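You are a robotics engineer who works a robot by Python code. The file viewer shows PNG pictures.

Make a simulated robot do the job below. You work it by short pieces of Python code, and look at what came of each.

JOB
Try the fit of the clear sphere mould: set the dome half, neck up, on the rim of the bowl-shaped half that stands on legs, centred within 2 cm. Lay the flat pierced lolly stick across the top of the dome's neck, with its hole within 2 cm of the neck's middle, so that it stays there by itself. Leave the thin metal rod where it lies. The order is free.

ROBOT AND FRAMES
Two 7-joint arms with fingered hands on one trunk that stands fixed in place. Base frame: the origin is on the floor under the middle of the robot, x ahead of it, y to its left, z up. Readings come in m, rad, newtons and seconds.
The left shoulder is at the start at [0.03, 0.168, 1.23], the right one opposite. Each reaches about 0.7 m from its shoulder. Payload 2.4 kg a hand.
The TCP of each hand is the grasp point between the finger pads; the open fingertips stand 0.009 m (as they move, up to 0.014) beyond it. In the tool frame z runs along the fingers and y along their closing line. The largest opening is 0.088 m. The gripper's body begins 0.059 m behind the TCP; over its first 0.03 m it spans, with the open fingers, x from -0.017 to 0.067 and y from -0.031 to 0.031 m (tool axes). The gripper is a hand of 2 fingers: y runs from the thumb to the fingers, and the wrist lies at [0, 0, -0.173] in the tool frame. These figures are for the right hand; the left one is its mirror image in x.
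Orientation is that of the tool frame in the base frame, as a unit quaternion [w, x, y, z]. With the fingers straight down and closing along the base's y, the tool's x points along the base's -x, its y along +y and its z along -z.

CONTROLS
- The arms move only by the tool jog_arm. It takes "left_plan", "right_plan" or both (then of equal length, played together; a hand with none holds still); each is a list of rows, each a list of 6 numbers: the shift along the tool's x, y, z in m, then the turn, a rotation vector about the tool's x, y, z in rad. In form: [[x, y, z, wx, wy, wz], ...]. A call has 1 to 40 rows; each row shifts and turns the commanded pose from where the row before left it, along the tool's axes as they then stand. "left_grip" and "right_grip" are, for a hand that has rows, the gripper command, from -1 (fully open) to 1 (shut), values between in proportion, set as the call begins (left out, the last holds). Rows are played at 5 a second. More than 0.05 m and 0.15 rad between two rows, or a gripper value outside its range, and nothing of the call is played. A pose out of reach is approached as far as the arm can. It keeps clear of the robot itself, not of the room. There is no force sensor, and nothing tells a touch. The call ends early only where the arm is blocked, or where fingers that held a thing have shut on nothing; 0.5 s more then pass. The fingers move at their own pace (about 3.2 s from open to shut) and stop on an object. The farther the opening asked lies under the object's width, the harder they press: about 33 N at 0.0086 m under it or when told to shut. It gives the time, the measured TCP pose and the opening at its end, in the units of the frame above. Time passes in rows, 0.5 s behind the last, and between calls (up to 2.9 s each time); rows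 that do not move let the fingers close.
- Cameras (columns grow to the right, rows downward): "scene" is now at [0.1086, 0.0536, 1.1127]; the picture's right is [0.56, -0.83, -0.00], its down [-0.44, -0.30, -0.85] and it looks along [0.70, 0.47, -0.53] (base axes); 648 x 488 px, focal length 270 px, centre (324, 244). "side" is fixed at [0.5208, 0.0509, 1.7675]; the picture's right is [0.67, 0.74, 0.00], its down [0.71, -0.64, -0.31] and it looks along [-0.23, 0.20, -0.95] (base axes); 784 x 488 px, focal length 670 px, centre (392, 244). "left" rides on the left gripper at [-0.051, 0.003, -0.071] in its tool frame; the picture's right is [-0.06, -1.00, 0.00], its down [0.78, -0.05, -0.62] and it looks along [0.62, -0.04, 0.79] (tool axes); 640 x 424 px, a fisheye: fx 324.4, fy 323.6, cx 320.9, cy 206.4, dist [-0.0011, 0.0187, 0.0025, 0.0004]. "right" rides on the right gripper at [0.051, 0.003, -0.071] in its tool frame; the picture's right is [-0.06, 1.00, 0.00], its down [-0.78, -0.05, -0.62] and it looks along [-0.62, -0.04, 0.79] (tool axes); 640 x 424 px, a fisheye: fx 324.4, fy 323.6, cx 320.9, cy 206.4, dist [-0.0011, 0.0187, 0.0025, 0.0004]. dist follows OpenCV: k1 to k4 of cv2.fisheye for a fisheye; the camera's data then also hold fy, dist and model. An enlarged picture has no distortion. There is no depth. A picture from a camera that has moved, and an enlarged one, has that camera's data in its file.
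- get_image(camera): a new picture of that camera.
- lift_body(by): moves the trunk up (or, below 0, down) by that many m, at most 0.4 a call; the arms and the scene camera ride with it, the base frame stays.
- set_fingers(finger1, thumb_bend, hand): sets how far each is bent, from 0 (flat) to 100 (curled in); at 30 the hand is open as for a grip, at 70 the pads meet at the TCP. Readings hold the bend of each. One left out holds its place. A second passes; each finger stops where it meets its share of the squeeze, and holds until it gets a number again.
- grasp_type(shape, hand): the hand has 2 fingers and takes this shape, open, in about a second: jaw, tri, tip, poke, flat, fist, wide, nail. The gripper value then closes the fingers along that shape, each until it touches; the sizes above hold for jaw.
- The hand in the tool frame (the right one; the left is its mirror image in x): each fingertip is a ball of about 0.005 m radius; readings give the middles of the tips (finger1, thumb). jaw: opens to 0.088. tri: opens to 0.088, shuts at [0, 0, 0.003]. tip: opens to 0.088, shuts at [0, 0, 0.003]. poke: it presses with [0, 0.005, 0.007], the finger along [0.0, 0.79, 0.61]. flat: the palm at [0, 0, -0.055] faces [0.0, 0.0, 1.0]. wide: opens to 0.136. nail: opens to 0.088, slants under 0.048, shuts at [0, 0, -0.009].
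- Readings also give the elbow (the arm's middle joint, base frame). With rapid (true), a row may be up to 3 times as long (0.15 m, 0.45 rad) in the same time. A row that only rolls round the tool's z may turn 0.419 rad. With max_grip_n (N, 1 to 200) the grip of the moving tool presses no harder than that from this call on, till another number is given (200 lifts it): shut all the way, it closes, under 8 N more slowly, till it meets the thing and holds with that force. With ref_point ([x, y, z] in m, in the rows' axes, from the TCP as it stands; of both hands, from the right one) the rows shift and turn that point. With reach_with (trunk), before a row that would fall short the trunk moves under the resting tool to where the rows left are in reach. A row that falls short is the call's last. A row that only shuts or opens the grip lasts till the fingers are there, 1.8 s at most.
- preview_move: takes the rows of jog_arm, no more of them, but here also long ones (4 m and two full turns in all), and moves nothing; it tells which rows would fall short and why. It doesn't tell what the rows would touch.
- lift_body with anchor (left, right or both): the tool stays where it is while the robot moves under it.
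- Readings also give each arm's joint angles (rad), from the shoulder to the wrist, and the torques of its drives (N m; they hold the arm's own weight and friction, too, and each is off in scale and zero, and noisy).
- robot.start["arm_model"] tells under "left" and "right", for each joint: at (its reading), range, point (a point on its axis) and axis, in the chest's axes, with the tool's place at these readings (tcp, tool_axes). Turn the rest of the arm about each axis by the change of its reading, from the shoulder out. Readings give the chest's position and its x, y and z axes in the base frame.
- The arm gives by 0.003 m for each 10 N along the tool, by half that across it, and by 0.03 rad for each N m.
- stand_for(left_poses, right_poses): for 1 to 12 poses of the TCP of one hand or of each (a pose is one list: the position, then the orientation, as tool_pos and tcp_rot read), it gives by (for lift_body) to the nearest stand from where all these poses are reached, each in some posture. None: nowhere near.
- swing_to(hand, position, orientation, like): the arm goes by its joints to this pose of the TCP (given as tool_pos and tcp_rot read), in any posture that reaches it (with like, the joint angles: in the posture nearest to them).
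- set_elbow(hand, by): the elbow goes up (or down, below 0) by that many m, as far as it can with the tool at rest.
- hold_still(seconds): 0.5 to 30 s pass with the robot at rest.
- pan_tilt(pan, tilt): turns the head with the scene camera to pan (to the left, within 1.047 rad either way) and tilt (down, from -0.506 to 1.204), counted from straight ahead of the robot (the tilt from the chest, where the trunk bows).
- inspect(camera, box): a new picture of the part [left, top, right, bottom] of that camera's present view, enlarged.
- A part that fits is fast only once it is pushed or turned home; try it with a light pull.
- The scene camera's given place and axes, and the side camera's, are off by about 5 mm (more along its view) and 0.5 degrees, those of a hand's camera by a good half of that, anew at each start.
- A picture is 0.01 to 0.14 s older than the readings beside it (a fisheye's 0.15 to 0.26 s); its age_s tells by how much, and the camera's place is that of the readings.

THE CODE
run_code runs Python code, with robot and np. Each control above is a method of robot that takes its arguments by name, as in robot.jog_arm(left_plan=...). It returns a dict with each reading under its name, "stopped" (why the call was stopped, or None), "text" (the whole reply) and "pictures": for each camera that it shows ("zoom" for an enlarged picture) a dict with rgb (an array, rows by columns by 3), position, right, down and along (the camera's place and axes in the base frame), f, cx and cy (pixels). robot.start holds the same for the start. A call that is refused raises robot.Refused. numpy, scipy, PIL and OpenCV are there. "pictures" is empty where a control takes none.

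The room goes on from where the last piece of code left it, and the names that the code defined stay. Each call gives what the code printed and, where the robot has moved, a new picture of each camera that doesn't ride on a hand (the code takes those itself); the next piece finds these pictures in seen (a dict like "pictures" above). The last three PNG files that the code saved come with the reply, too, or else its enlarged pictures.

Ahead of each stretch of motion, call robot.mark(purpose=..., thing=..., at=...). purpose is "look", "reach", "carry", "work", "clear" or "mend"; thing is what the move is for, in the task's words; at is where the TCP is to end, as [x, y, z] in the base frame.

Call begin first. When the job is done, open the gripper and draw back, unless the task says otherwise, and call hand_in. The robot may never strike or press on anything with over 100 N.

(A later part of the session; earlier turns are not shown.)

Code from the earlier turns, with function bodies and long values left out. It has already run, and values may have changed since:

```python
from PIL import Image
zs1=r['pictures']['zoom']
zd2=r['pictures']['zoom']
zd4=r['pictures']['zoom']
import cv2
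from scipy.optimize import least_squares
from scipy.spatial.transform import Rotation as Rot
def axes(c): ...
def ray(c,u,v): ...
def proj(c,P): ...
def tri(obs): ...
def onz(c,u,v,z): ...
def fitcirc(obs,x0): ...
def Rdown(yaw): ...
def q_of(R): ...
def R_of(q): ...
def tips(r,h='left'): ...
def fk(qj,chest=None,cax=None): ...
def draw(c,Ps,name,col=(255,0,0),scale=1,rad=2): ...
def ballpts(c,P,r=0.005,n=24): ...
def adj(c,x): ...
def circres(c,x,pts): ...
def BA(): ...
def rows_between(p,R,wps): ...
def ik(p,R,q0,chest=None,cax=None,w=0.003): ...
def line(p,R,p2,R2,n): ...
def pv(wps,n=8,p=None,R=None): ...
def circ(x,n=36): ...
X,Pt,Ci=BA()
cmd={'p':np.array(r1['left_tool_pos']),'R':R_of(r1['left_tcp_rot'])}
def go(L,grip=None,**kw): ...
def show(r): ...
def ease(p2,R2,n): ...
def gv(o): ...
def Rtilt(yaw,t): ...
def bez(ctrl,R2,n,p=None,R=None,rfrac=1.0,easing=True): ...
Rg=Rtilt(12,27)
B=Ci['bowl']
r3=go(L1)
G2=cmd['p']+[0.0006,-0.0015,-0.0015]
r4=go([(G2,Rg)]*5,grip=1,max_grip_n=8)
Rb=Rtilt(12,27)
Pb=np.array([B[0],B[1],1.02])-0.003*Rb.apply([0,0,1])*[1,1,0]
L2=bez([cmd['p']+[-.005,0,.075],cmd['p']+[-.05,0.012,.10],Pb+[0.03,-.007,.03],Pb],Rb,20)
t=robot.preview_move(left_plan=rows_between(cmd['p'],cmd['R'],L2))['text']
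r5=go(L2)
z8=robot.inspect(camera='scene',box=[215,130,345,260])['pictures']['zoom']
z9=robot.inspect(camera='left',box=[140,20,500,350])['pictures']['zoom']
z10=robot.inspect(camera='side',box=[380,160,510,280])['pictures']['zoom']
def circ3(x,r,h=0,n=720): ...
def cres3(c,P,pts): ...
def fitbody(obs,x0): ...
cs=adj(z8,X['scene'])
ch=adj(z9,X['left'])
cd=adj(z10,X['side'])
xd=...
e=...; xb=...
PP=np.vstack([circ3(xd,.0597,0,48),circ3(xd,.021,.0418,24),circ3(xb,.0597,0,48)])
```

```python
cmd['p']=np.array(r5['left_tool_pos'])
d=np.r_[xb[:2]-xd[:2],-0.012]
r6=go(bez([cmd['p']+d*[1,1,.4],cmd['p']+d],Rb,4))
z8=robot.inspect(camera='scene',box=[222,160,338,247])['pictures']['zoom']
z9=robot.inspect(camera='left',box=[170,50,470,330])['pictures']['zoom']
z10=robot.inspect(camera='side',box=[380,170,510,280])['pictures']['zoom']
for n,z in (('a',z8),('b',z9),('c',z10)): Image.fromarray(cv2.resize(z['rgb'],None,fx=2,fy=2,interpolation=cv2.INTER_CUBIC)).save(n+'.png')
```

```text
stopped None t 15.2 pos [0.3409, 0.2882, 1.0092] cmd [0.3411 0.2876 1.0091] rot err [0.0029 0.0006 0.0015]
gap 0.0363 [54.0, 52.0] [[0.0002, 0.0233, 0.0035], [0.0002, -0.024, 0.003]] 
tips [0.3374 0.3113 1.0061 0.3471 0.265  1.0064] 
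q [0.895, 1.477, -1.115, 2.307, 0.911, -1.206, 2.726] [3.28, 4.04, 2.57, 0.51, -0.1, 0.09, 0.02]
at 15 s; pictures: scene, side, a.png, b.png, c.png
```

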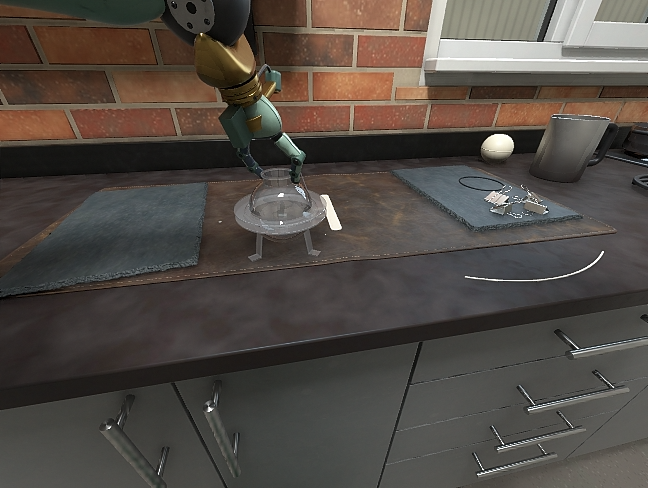

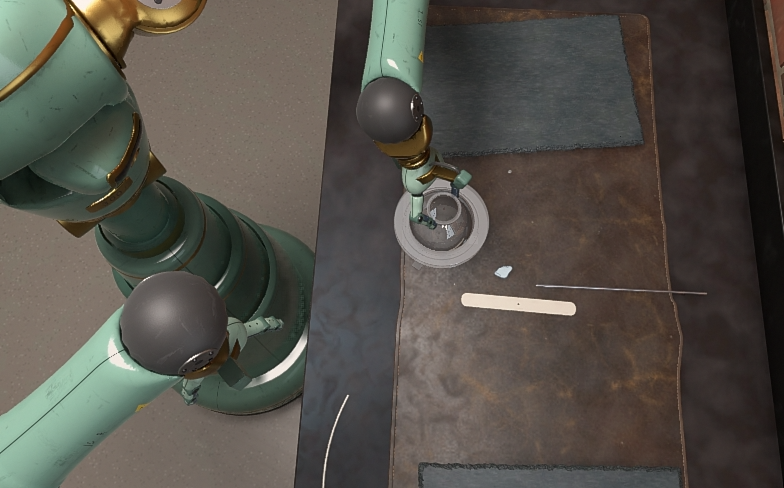

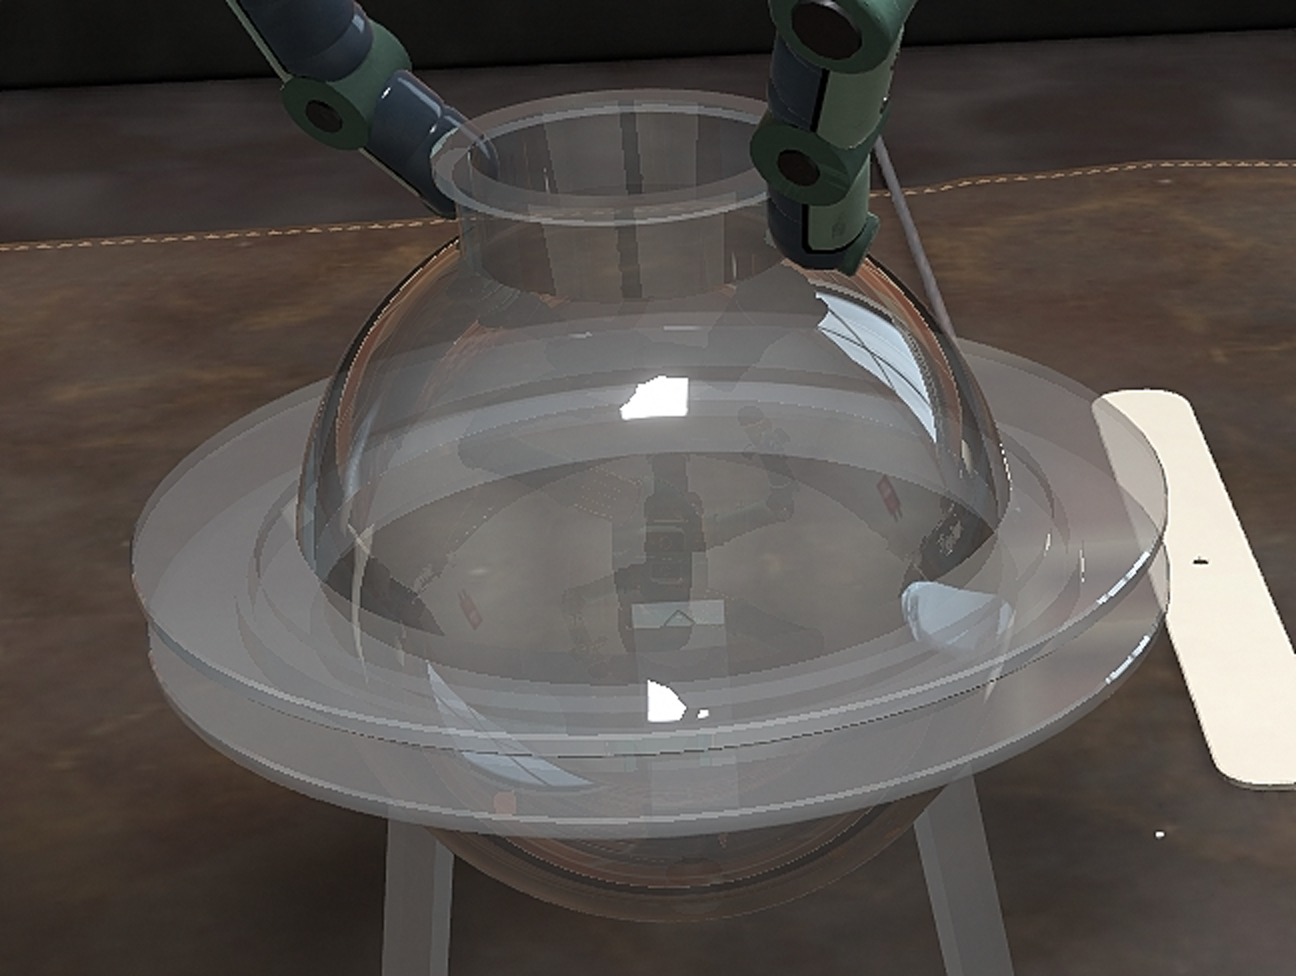

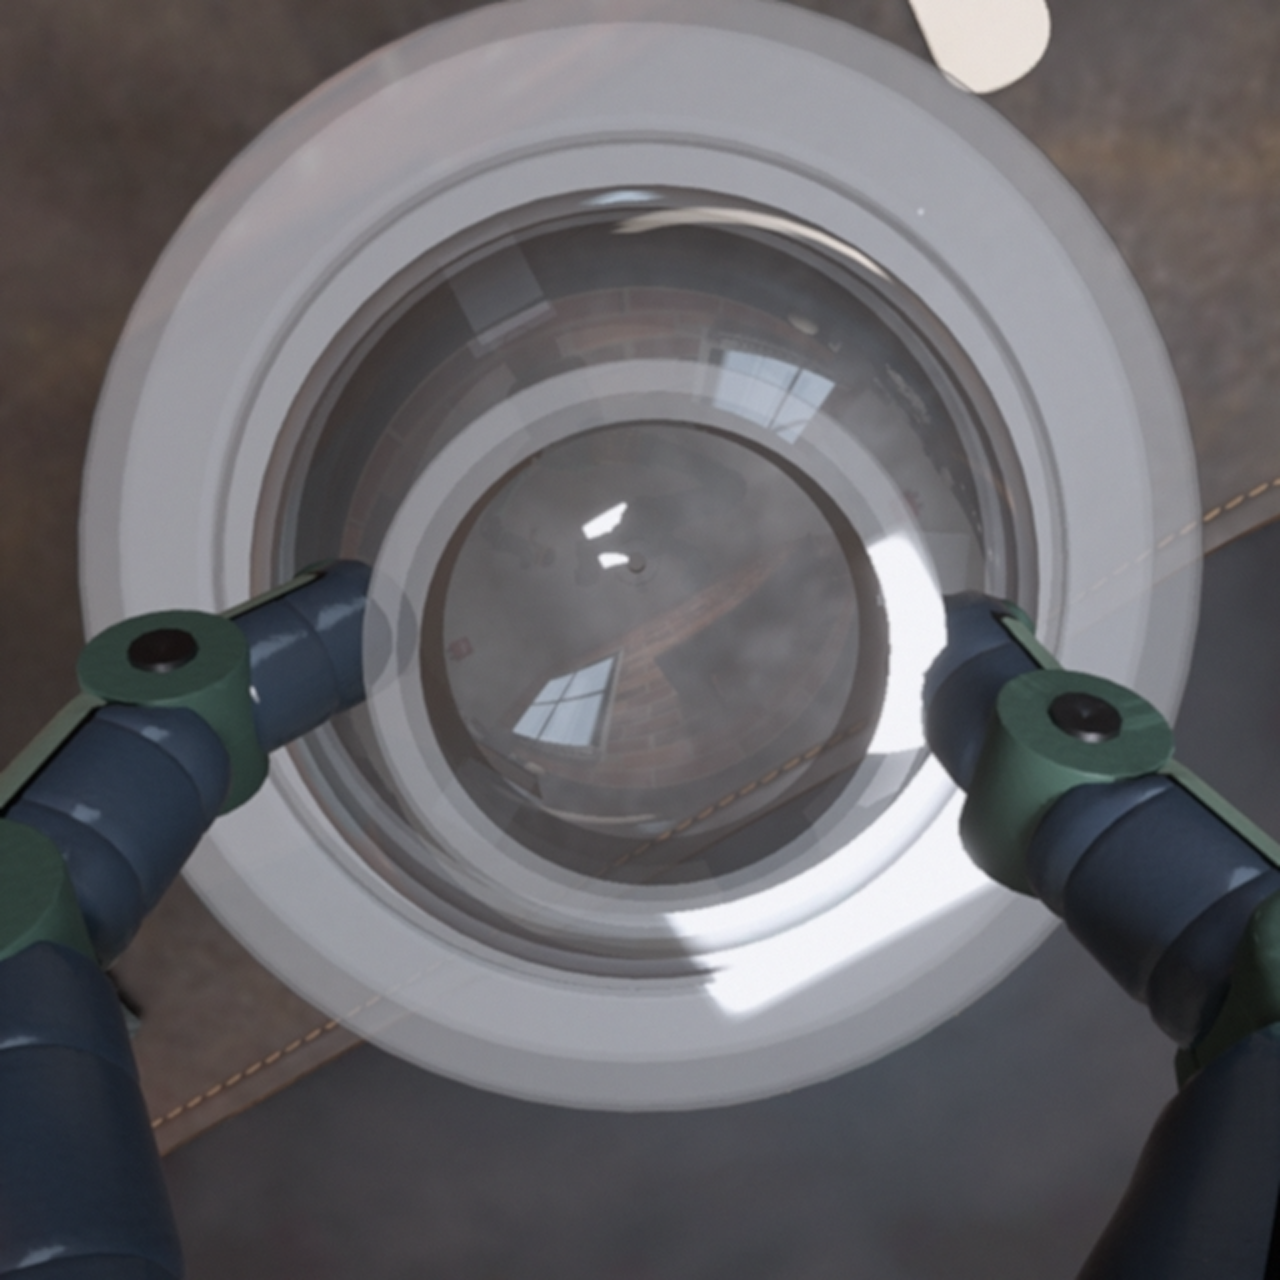

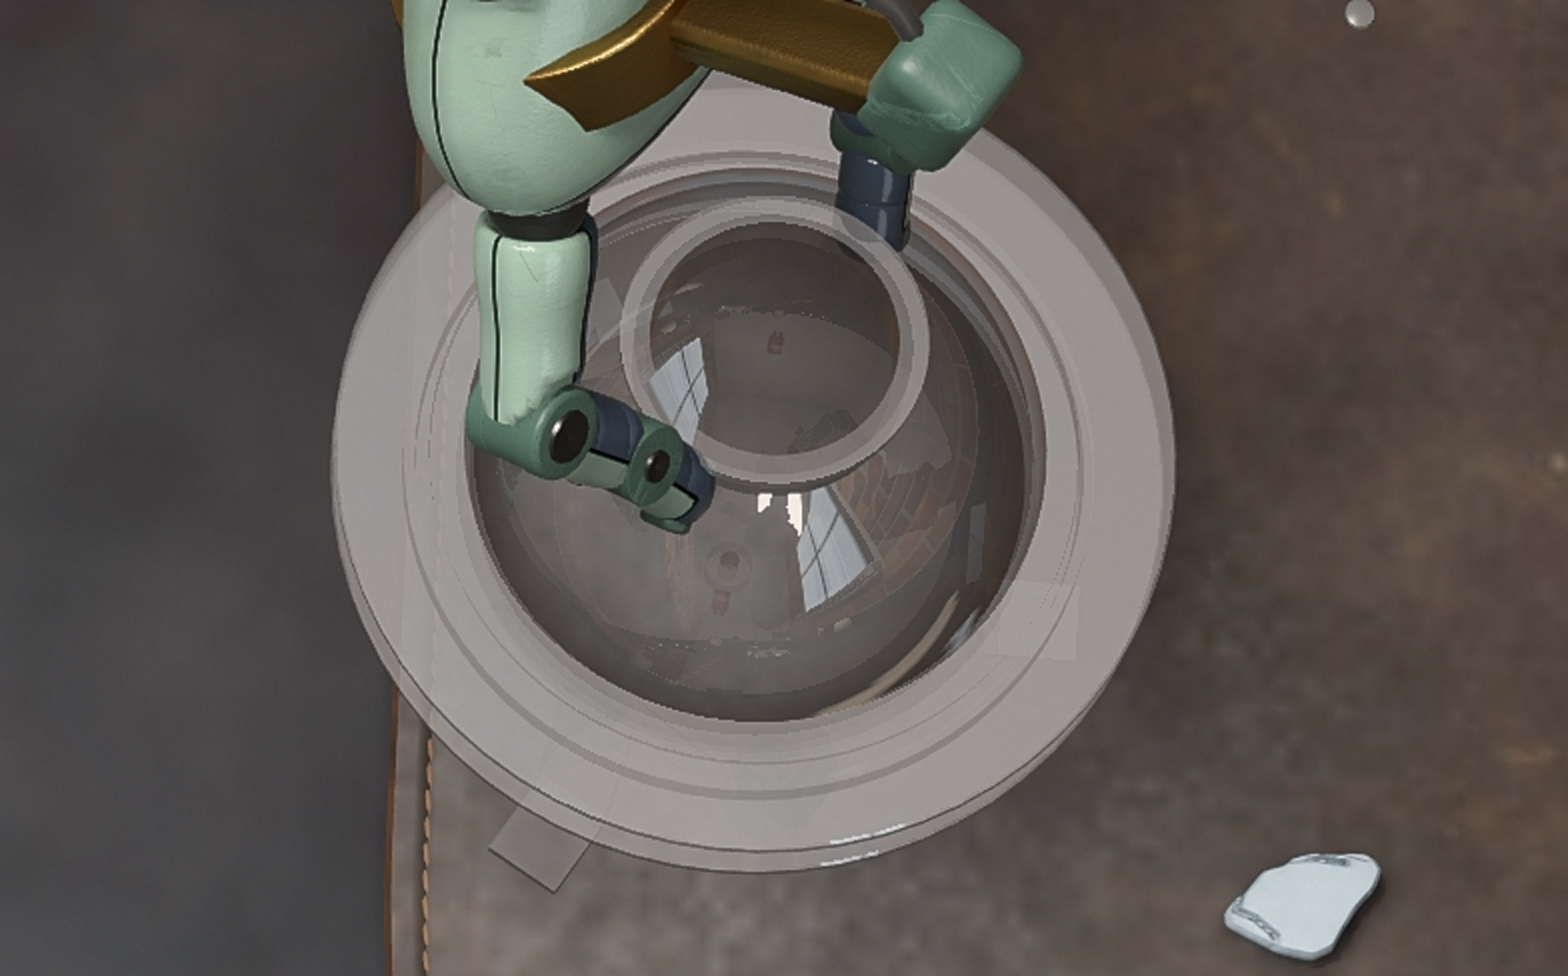

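```python
cs=adj(z8,X['scene']);ch=adj(z9,X['left']);cd=adj(z10,X['side'])
H=lambda L:[(a/2,b/2) for a,b in L]
def fitflat(obs,x0):
    s=least_squares(lambda x:np.concatenate([cres3(c,circ3(np.r_[x,0,0],r,h),pts) for c,r,h,pts in obs]),x0,x_scale=.01);return s.x,s.fun
xd,e=fitflat([(cs,.0597,0,H([(131,560),(1167,500),(650,736),(650,313)])),(ch,.0597,0,H([(79,550),(1202,550),(645,1111),(910,57)])),(cd,.0597,0,H([(337,465),(1176,468),(765,851),(1030,168)]))],[.343,.285,.97]);print('dome',xd,e)
xb,e=fitflat([(cs,.0597,0,H([(148,640),(1168,580),(650,821),(650,384)])),(ch,.0597,0,H([(120,540),(1151,540),(640,1056),(640,22)])),(cd,.0597,0,H([(331,476),(1162,486),(755,870),(1022,176)]))],[.343,.287,.961]);print('bowl',xb,e)
print(xb-xd)
```

```text
dome [0.3428 0.2877 0.9704] [-0.0005  0.0004 -0.0003  0.001  -0.0007 -0.0004  0.0002 -0.0016 -0.0006
  0.0006  0.0002 -0.0005]
bowl [0.343  0.2879 0.9601] [-0.0007  0.0007 -0.0006  0.0011 -0.0009 -0.0011 -0.001  -0.0014  0.0005
 -0.0004  0.0001  0.0014]
[ 0.0002  0.0002 -0.0102]
at 15 s; pictures: none, as the robot has not moved
```

```python
cmd['p']=np.array(r6['left_tool_pos'])
r7=go(ease(cmd['p']+[0.0002,-0.0001,-0.0056],Rb,4))
z8=robot.inspect(camera='scene',box=[222,160,338,247])['pictures']['zoom']
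z9=robot.inspect(camera='left',box=[160,40,480,330])['pictures']['zoom']
def big(n,z,s=2): Image.fromarray(cv2.resize(z['rgb'],None,fx=s,fy=s,interpolation=cv2.INTER_CUBIC)).save(n+'.png')
big('a',z8);big('b',z9,1)
```

```text
stopped None t 16.2 pos [0.3405, 0.2887, 1.0058] cmd [0.3411 0.2881 1.0036] rot err [0.0029 0.0006 0.0015]
gap 0.0363 [54.0, 52.0] [[0.0002, 0.0233, 0.0035], [0.0002, -0.024, 0.003]] 
tips [0.337  0.3118 1.0027 0.3467 0.2655 1.003 ] 
q [0.887, 1.473, -1.122, 2.306, 0.894, -1.199, 2.735] [1.36, 3.53, 0.92, 0.23, 0.35, -0.06, 0.09]
at 16 s; pictures: scene, side, a.png, b.png
```

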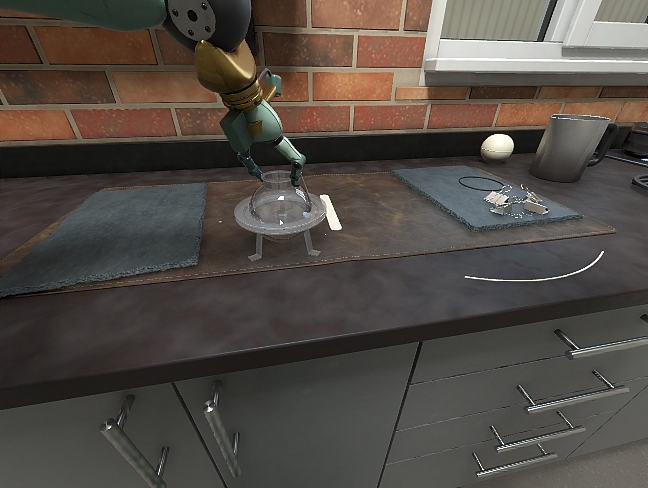

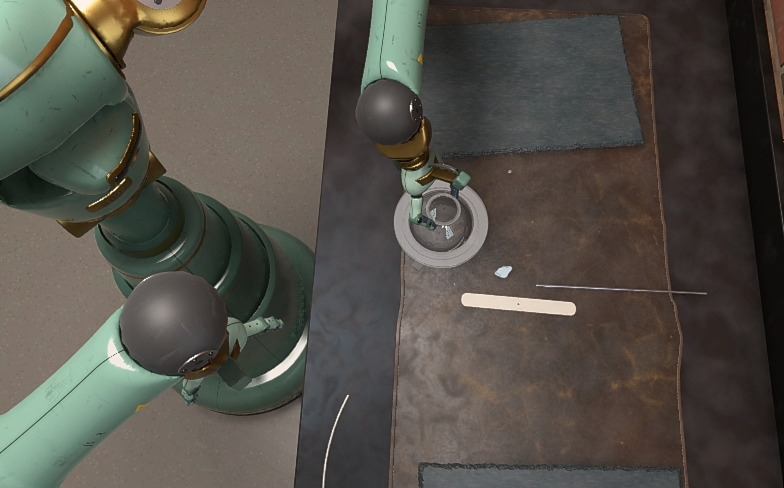

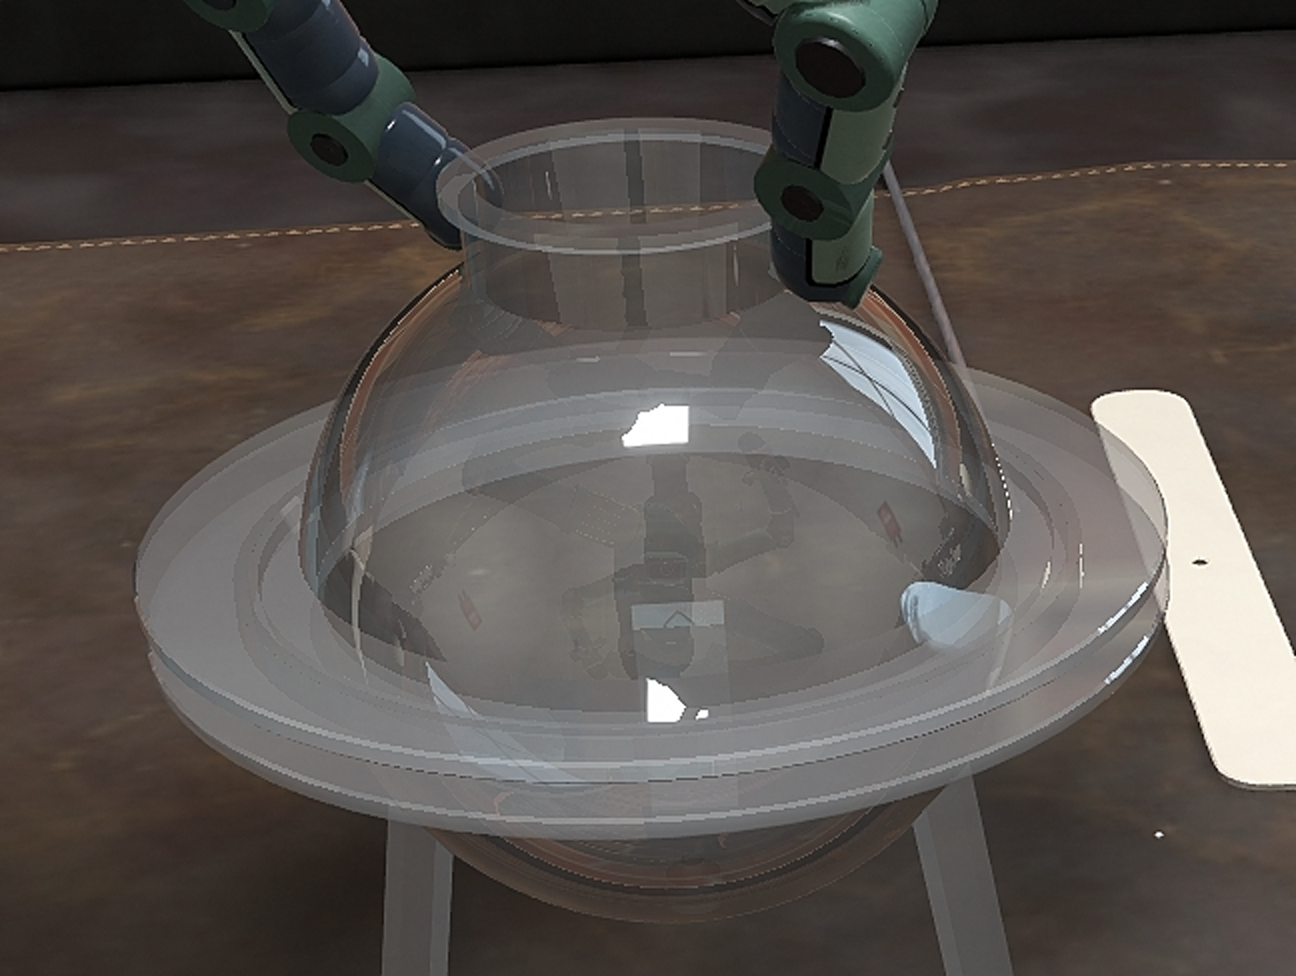

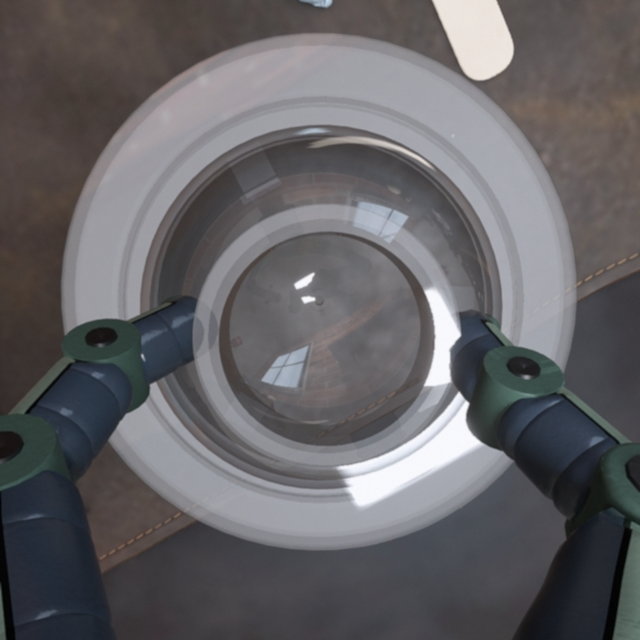

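```python
Hs=Pt['hole'];sd=Pt['sfar']-Pt['snear'];syaw=np.degrees(np.arctan2(sd[1],sd[0]));print(Hs,syaw,np.linalg.norm(sd))
c=adj(zd4,X['side']);print('width',np.linalg.norm(onz(c,386,258,.906)-onz(c,380,333,.906)))
cmd['p']=np.array(r7['left_tool_pos'])
Rs=Rdown(syaw);preS=np.array([Hs[0],Hs[1],.965])
pa=cmd['p']+[0,0,.001]
La=[(pa,Rb)]*4
pb=pa+[0.004,0,.033]
Lb=[(pa+(pb-pa)*np.array([s*s,1,s]),Rb) for s in (.12,.38,.7,1)]
Lc=bez([pb+[.04,0.004,.015],preS+[-.005,0,.085],preS],Rs,12,p=pb,R=Rb,rfrac=.9)
for p,R in Lb+Lc:
    t=[p+R.apply([0,s*.049,.003])-[B[0],B[1],1.009] for s in (1,-1)]
    print(p,[(float(round(np.hypot(*a[:2]),3)),float(round(a[2],3))) for a in t])
print(robot.preview_move(left_plan=rows_between(cmd['p'],cmd['R'],La+Lb+Lc+line(preS,Rs,preS-[0,0,.062],Rs,4)))['text'])
```

```text
[0.4814 0.3014 0.9062] 42.46372473779635 0.14915332233670947
width 0.01807312306861925
[0.3406 0.2887 1.0108] [(0.051, -0.001), (0.047, -0.001)]
[0.3411 0.2887 1.0193] [(0.051, 0.008), (0.047, 0.008)]
[0.3425 0.2887 1.0299] [(0.051, 0.018), (0.047, 0.018)]
[0.3445 0.2887 1.0398] [(0.05, 0.028), (0.048, 0.028)]
[0.3474 0.289  1.0408] [(0.05, 0.029), (0.048, 0.029)]
[0.3562 0.2899 1.0433] [(0.051, 0.031), (0.052, 0.032)]
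[0.3705 0.2913 1.0456] [(0.053, 0.033), (0.06, 0.035)]
[0.3893 0.2931 1.0464] [(0.06, 0.033), (0.076, 0.036)]
[0.4111 0.2952 1.0439] [(0.071, 0.031), (0.097, 0.034)]
[0.4336 0.2973 1.037 ] [(0.085, 0.024), (0.12, 0.027)]
[0.4536 0.2991 1.0246] [(0.099, 0.011), (0.141, 0.014)]
[0.4682 0.3004 1.0082] [(0.109, -0.005), (0.157, -0.003)]
[0.4764 0.3011 0.9912] [(0.114, -0.021), (0.167, -0.02)]
[0.48   0.3014 0.9772] [(0.116, -0.035), (0.171, -0.035)]
[0.4811 0.3014 0.9681] [(0.117, -0.044), (0.173, -0.044)]
[0.4814 0.3014 0.965 ] [(0.117, -0.047), (0.173, -0.047)]
every row is in reach
left fingertips at the last pose, as now bent (base frame): [[0.467, 0.319, 0.897], [0.498, 0.284, 0.897]]
at 16 s; pictures: scene, side
```

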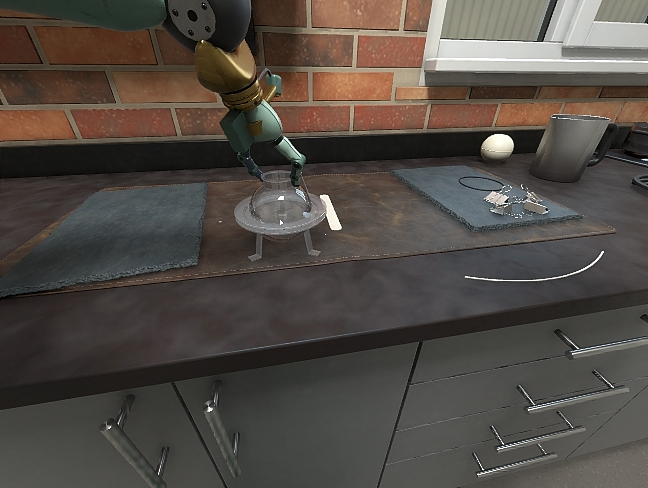

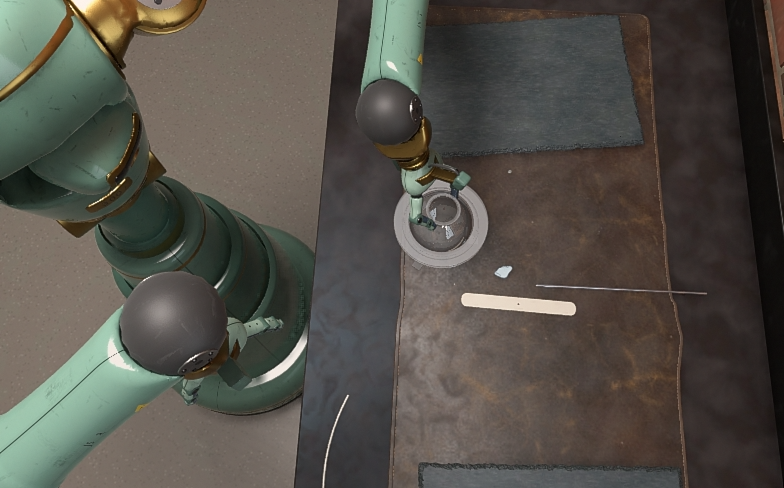

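```python
robot.mark(purpose='clear',thing='dome half',at=pb.tolist())
r8=go(La+Lb,grip=-1)
assert r8['stopped'] is None
cmd['p']=np.array(r8['left_tool_pos'])
Lc=bez([pb+[.04,0.004,.015],preS+[-.005,0,.085],preS],Rs,12,rfrac=.9)
robot.mark(purpose='reach',thing='flat pierced lolly stick',at=[float(Hs[0]),float(Hs[1]),.905])
t=robot.preview_move(left_plan=rows_between(cmd['p'],cmd['R'],Lc+line(preS,Rs,preS-[0,0,.062],Rs,4)))['text'];print(t)
assert t.startswith('every row')
r9=go(Lc)
r10=robot.grasp_type(shape='nail',hand='left');show(r10)
h2=robot.get_image(camera='left')['pictures']['left']
draw(adj(h2,X['left']),np.vstack([circ(Ci['bowl'])]+list(Pt.values())),'a.png',scale=2,rad=1)
z8=robot.inspect(camera='scene',box=[222,150,372,262])['pictures']['zoom'];big('b',z8)
```

```text
stopped None t 18.2 pos [0.3452, 0.2904, 1.0376] cmd [0.3445 0.2887 1.0398] rot err [0.0027 0.0025 0.0015]
gap 0.0882 [30.0, 25.0] [[-0.0004, 0.0501, 0.0029], [0.001, -0.0506, 0.0031]] 
tips [0.3363 0.3397 1.0354 0.3563 0.241  1.0342] 
q [0.955, 1.484, -1.052, 2.318, 1.014, -1.279, 2.683] [3.52, 3.72, 2.56, 0.2, -0.08, 0.05, -0.01]
every row is in reach
left fingertips at the last pose, as now bent (base frame): [[0.448, 0.337, 0.9], [0.515, 0.263, 0.899]]
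stopped None t 20.9 pos [0.4817, 0.3, 0.9644] cmd [0.4814 0.3014 0.965 ] rot err [-0.0019 -0.0007 -0.0046]
gap 0.0882 [30.0, 25.0] [[-0.0004, 0.0501, 0.0029], [0.001, -0.0506, 0.0031]] 
tips [0.4483 0.3374 0.9614 0.5149 0.2618 0.9614] 
q [1.175, 0.756, -1.094, 1.08, 1.216, -1.56, 2.559] [8.35, 2.09, 2.16, 1.42, -0.04, 0.04, 0.04]
stopped None t 21.8 pos [0.4816, 0.3, 0.9646] cmd [0.4814 0.3014 0.965 ] rot err [-0.0019 -0.0007 -0.0046]
gap 0.0882 [30.0, 25.0] [[-0.0004, 0.0501, 0.0029], [0.001, -0.0506, 0.0031]] 
tips [0.4482 0.3374 0.9616 0.5148 0.2618 0.9616] 
q [1.175, 0.756, -1.094, 1.082, 1.216, -1.56, 2.559] [8.49, 2.24, 2.13, 1.04, 0.03, 0.01, 0.01]
at 22 s; pictures: scene, side, a.png, b.png
```

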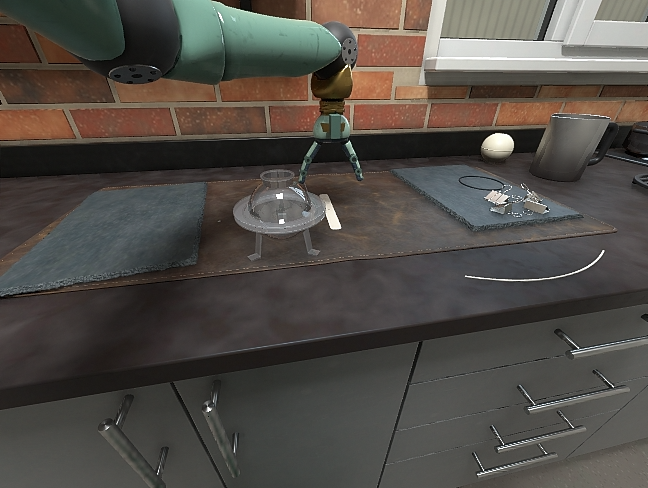

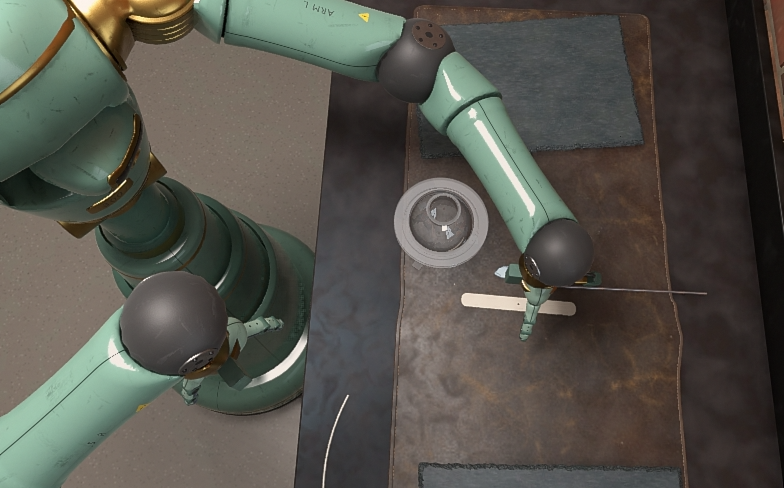

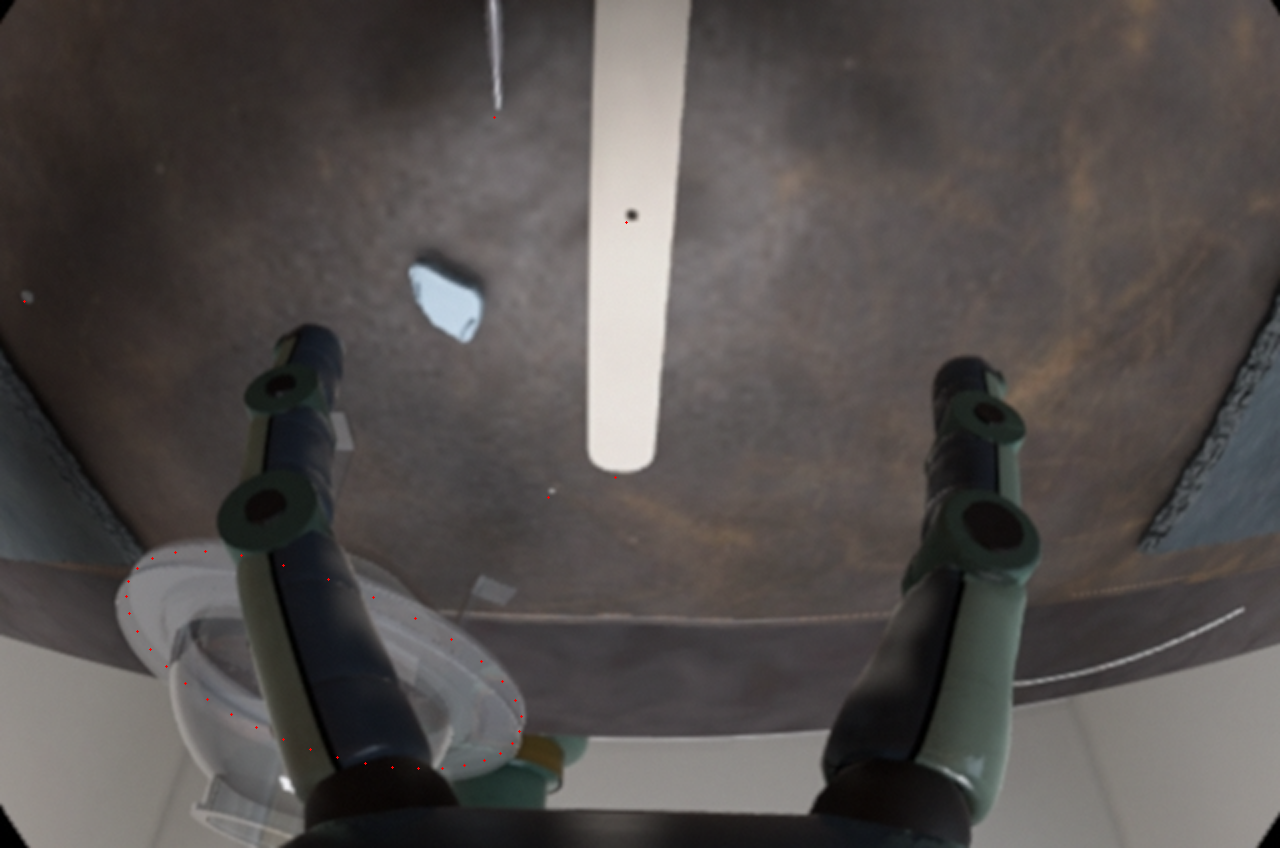

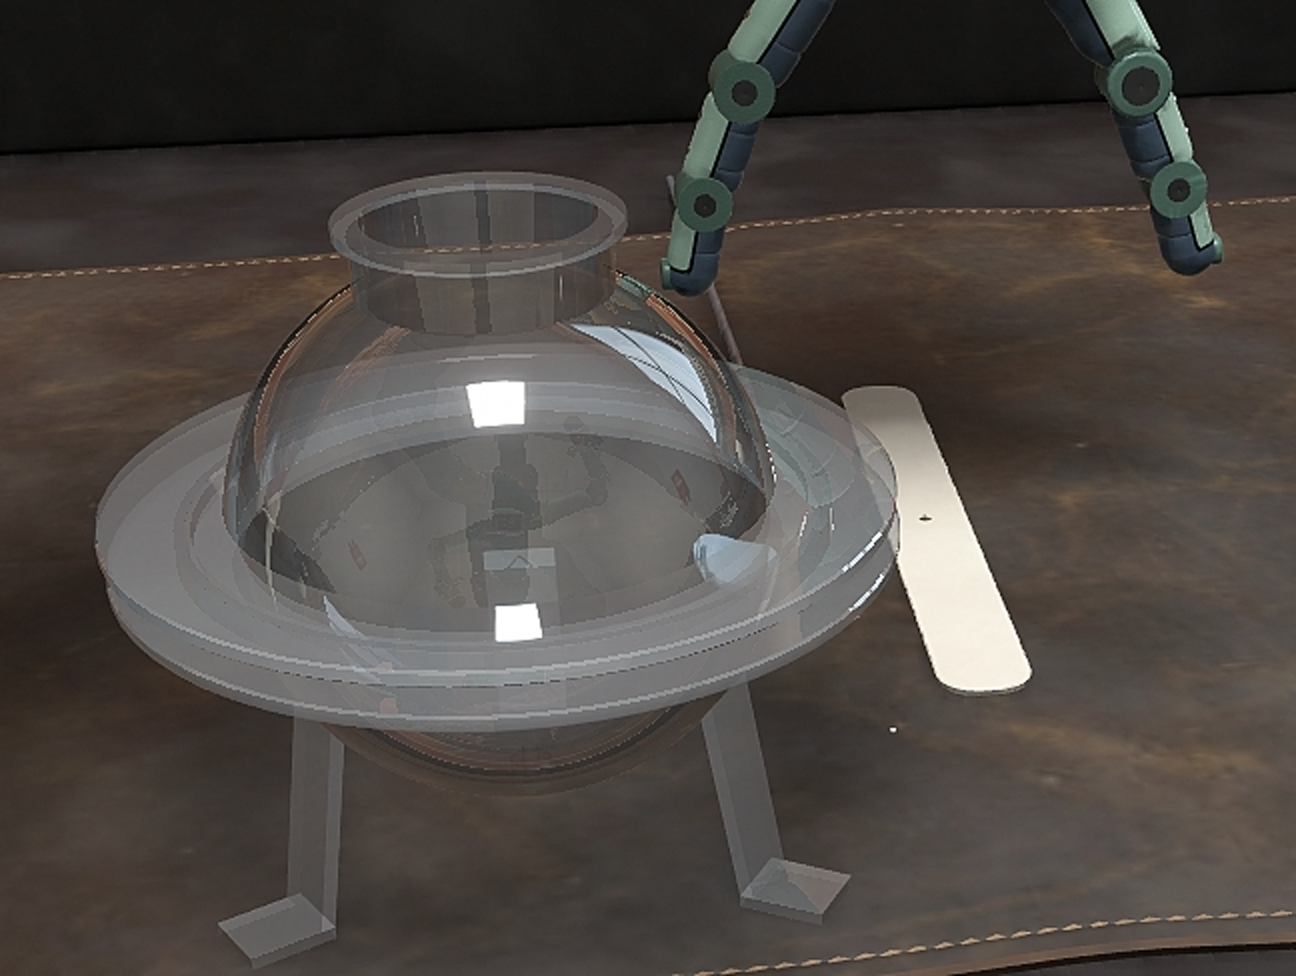

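```python
ch=adj(h2,X['left']);hh=onz(ch,631.5/2,215/2,.9062);print(hh)
cmd['p']=np.array(r10['left_tool_pos'])
T=np.r_[(hh[:2]+Hs[:2])/2,.917]
r11=go(ease(T,Rs,10),grip=gv(.028))
za=robot.inspect(camera='scene',box=[295,175,375,235])['pictures']['zoom']
zb=robot.inspect(camera='left',box=[200,90,440,290])['pictures']['zoom']
c=adj(za,X['scene']);draw(c,np.vstack([Hs,ballpts(c,tips(r11))]),'a.png',scale=1.5,rad=1)
c=adj(zb,X['left']);draw(c,np.vstack([Hs,ballpts(c,tips(r11))]),'b.png',scale=1.5,rad=1)
```

```text
[0.4833 0.3018 0.9062]
stopped None t 24.1 pos [0.4834, 0.301, 0.9159] cmd [0.4823 0.3016 0.917 ] rot err [-0.0019 -0.0007 -0.0046]
gap 0.0289 [62.0, 42.0] [[0.0002, 0.0193, -0.0074], [0.0005, -0.019, -0.0083]] 
tips [0.4703 0.3152 0.9233 0.4958 0.2866 0.9242] 
q [1.103, 0.696, -1.1, 0.955, 1.185, -1.447, 2.499] [8.22, 2.15, 2.09, 1.17, 0.01, 0.04, 0.01]
at 24 s; pictures: scene, side, a.png, b.png
```

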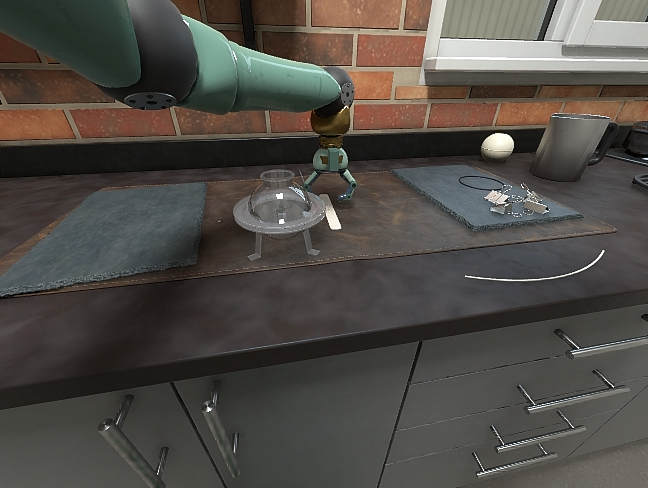

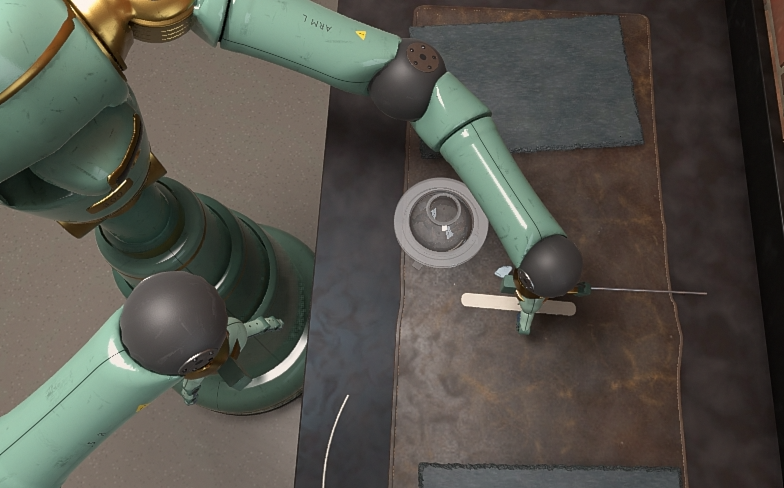

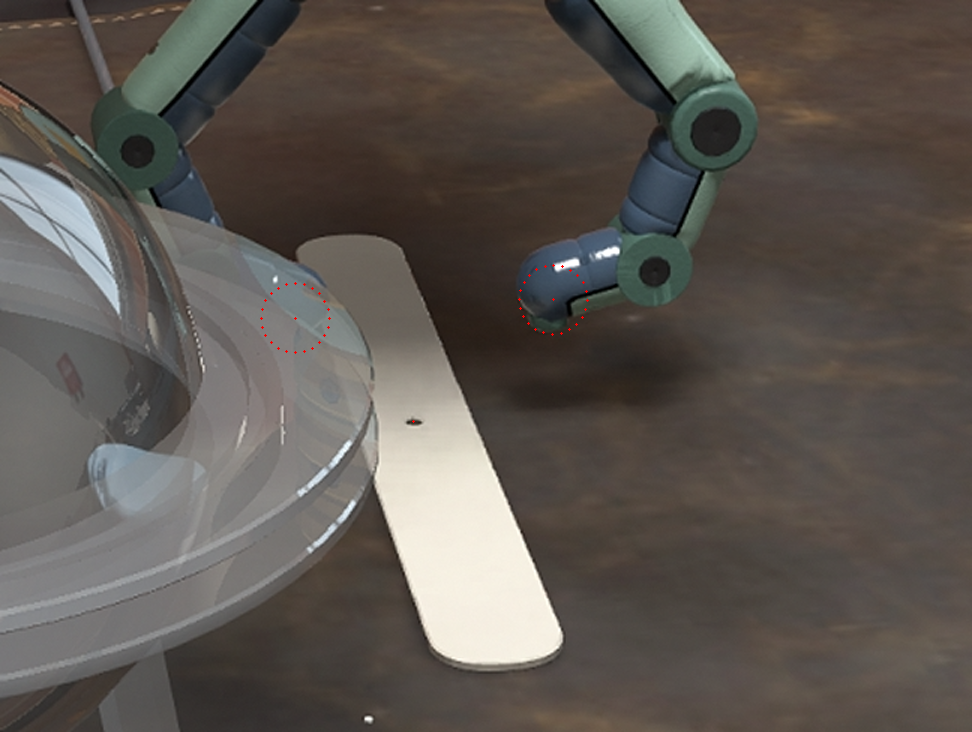

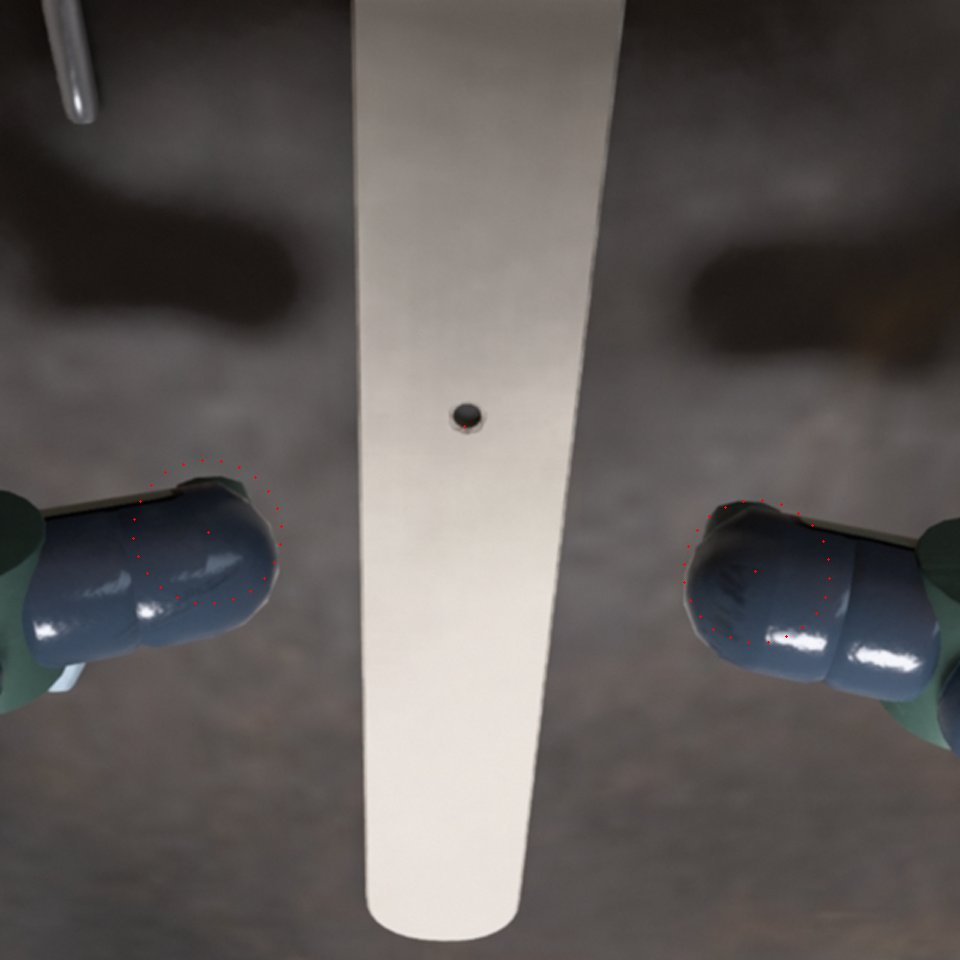

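```python
ch=adj(zb,X['left']);print(tri([(ch,467/1.5,417/1.5),(adj(za,X['scene']),414/1.5,421/1.5)]),onz(ch,467/1.5,417/1.5,.9062))
cmd['p']=np.array(r11['left_tool_pos'])
d=np.array([-.0007,.0009,-.0148])
r12=go(bez([cmd['p']+d*[1,1,.4],cmd['p']+d],Rs,5))
za=robot.inspect(camera='scene',box=[295,175,375,235])['pictures']['zoom']
zb=robot.inspect(camera='left',box=[200,90,440,290])['pictures']['zoom']
big('a',za,1.5);big('b',zb,1.5)
```

```text
(array([0.482 , 0.3017, 0.9059]), [0.0, 0.0]) [0.4821 0.3019 0.9062]
stopped None t 26.0 pos [0.4815, 0.303, 0.9029] cmd [0.4827 0.3019 0.9011] rot err [-0.0019 -0.0007 -0.0046]
gap 0.0289 [62.0, 42.0] [[0.0002, 0.0193, -0.0074], [0.0005, -0.019, -0.0083]] 
tips [0.4684 0.3172 0.9103 0.4939 0.2886 0.9112] 
q [1.08, 0.682, -1.098, 0.923, 1.176, -1.414, 2.484] [7.95, 2.87, 1.89, 1.27, 0.05, -0.02, 0.02]
at 26 s; pictures: scene, side, a.png, b.png
```

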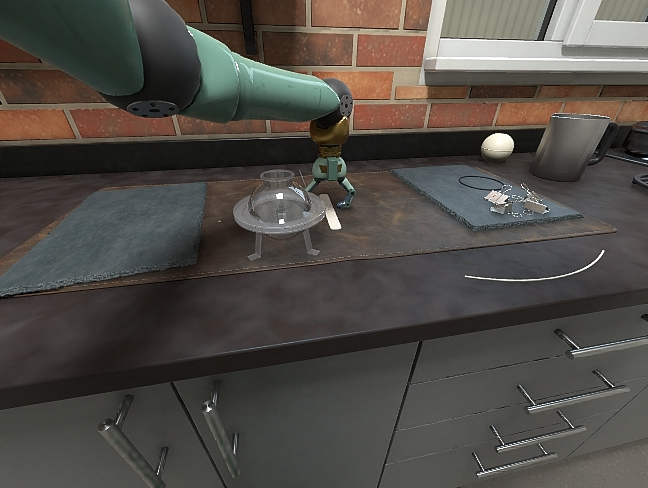

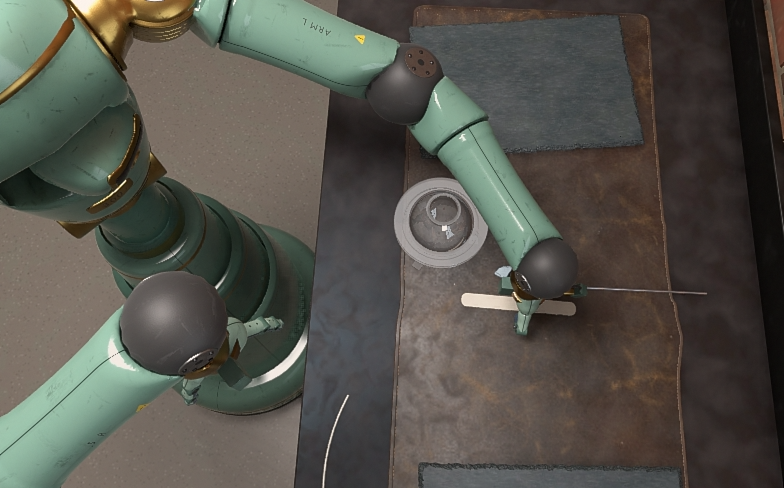

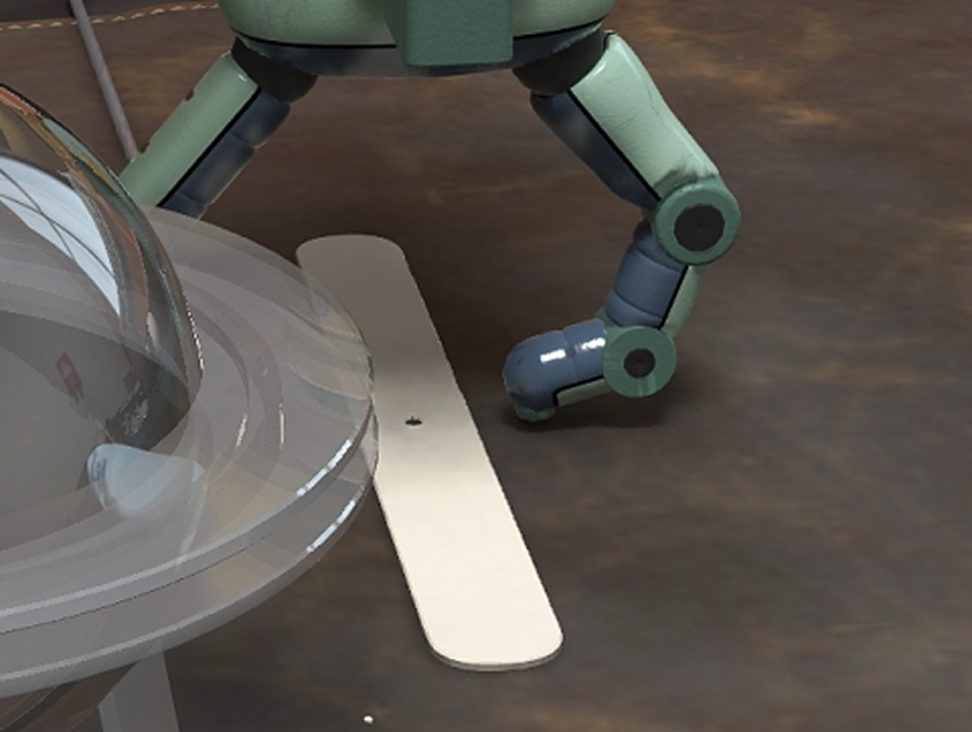

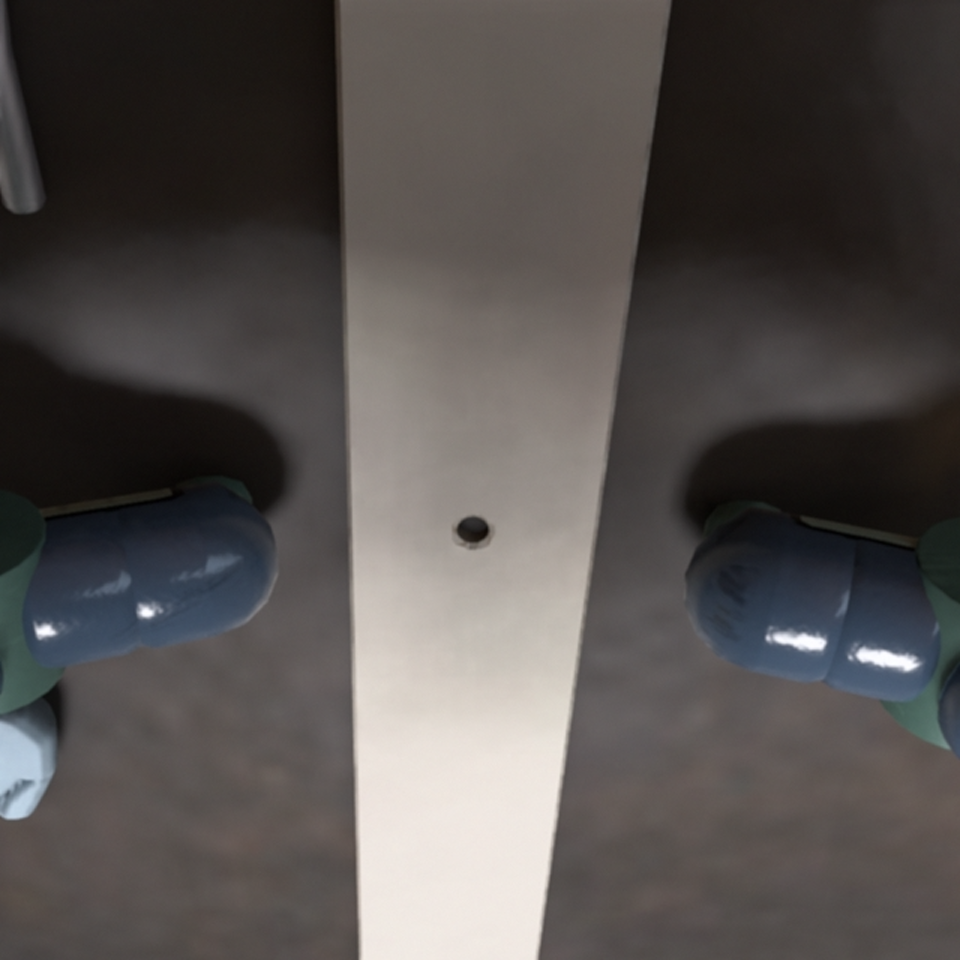

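```python
r13=go(ease(cmd['p']+[0,0,-.002],Rs,2))
za=robot.inspect(camera='scene',box=[295,175,375,235])['pictures']['zoom']
zb=robot.inspect(camera='left',box=[200,90,440,290])['pictures']['zoom']
big('a',za,1.5);big('b',zb,1.5)
```

```text
stopped None t 26.7 pos [0.481, 0.3022, 0.8995] cmd [0.4827 0.3019 0.8991] rot err [-0.0019 -0.0007 -0.0046]
gap 0.0289 [62.0, 42.0] [[0.0002, 0.0187, -0.009], [0.0005, -0.019, -0.0083]] 
tips [0.4683 0.3159 0.9085 0.4934 0.2878 0.9078] 
q [1.077, 0.677, -1.098, 0.913, 1.175, -1.407, 2.478] [8.42, 2.32, 1.75, 1.17, 0.02, 0.01, 0.02]
at 27 s; pictures: scene, side, a.png, b.png
```

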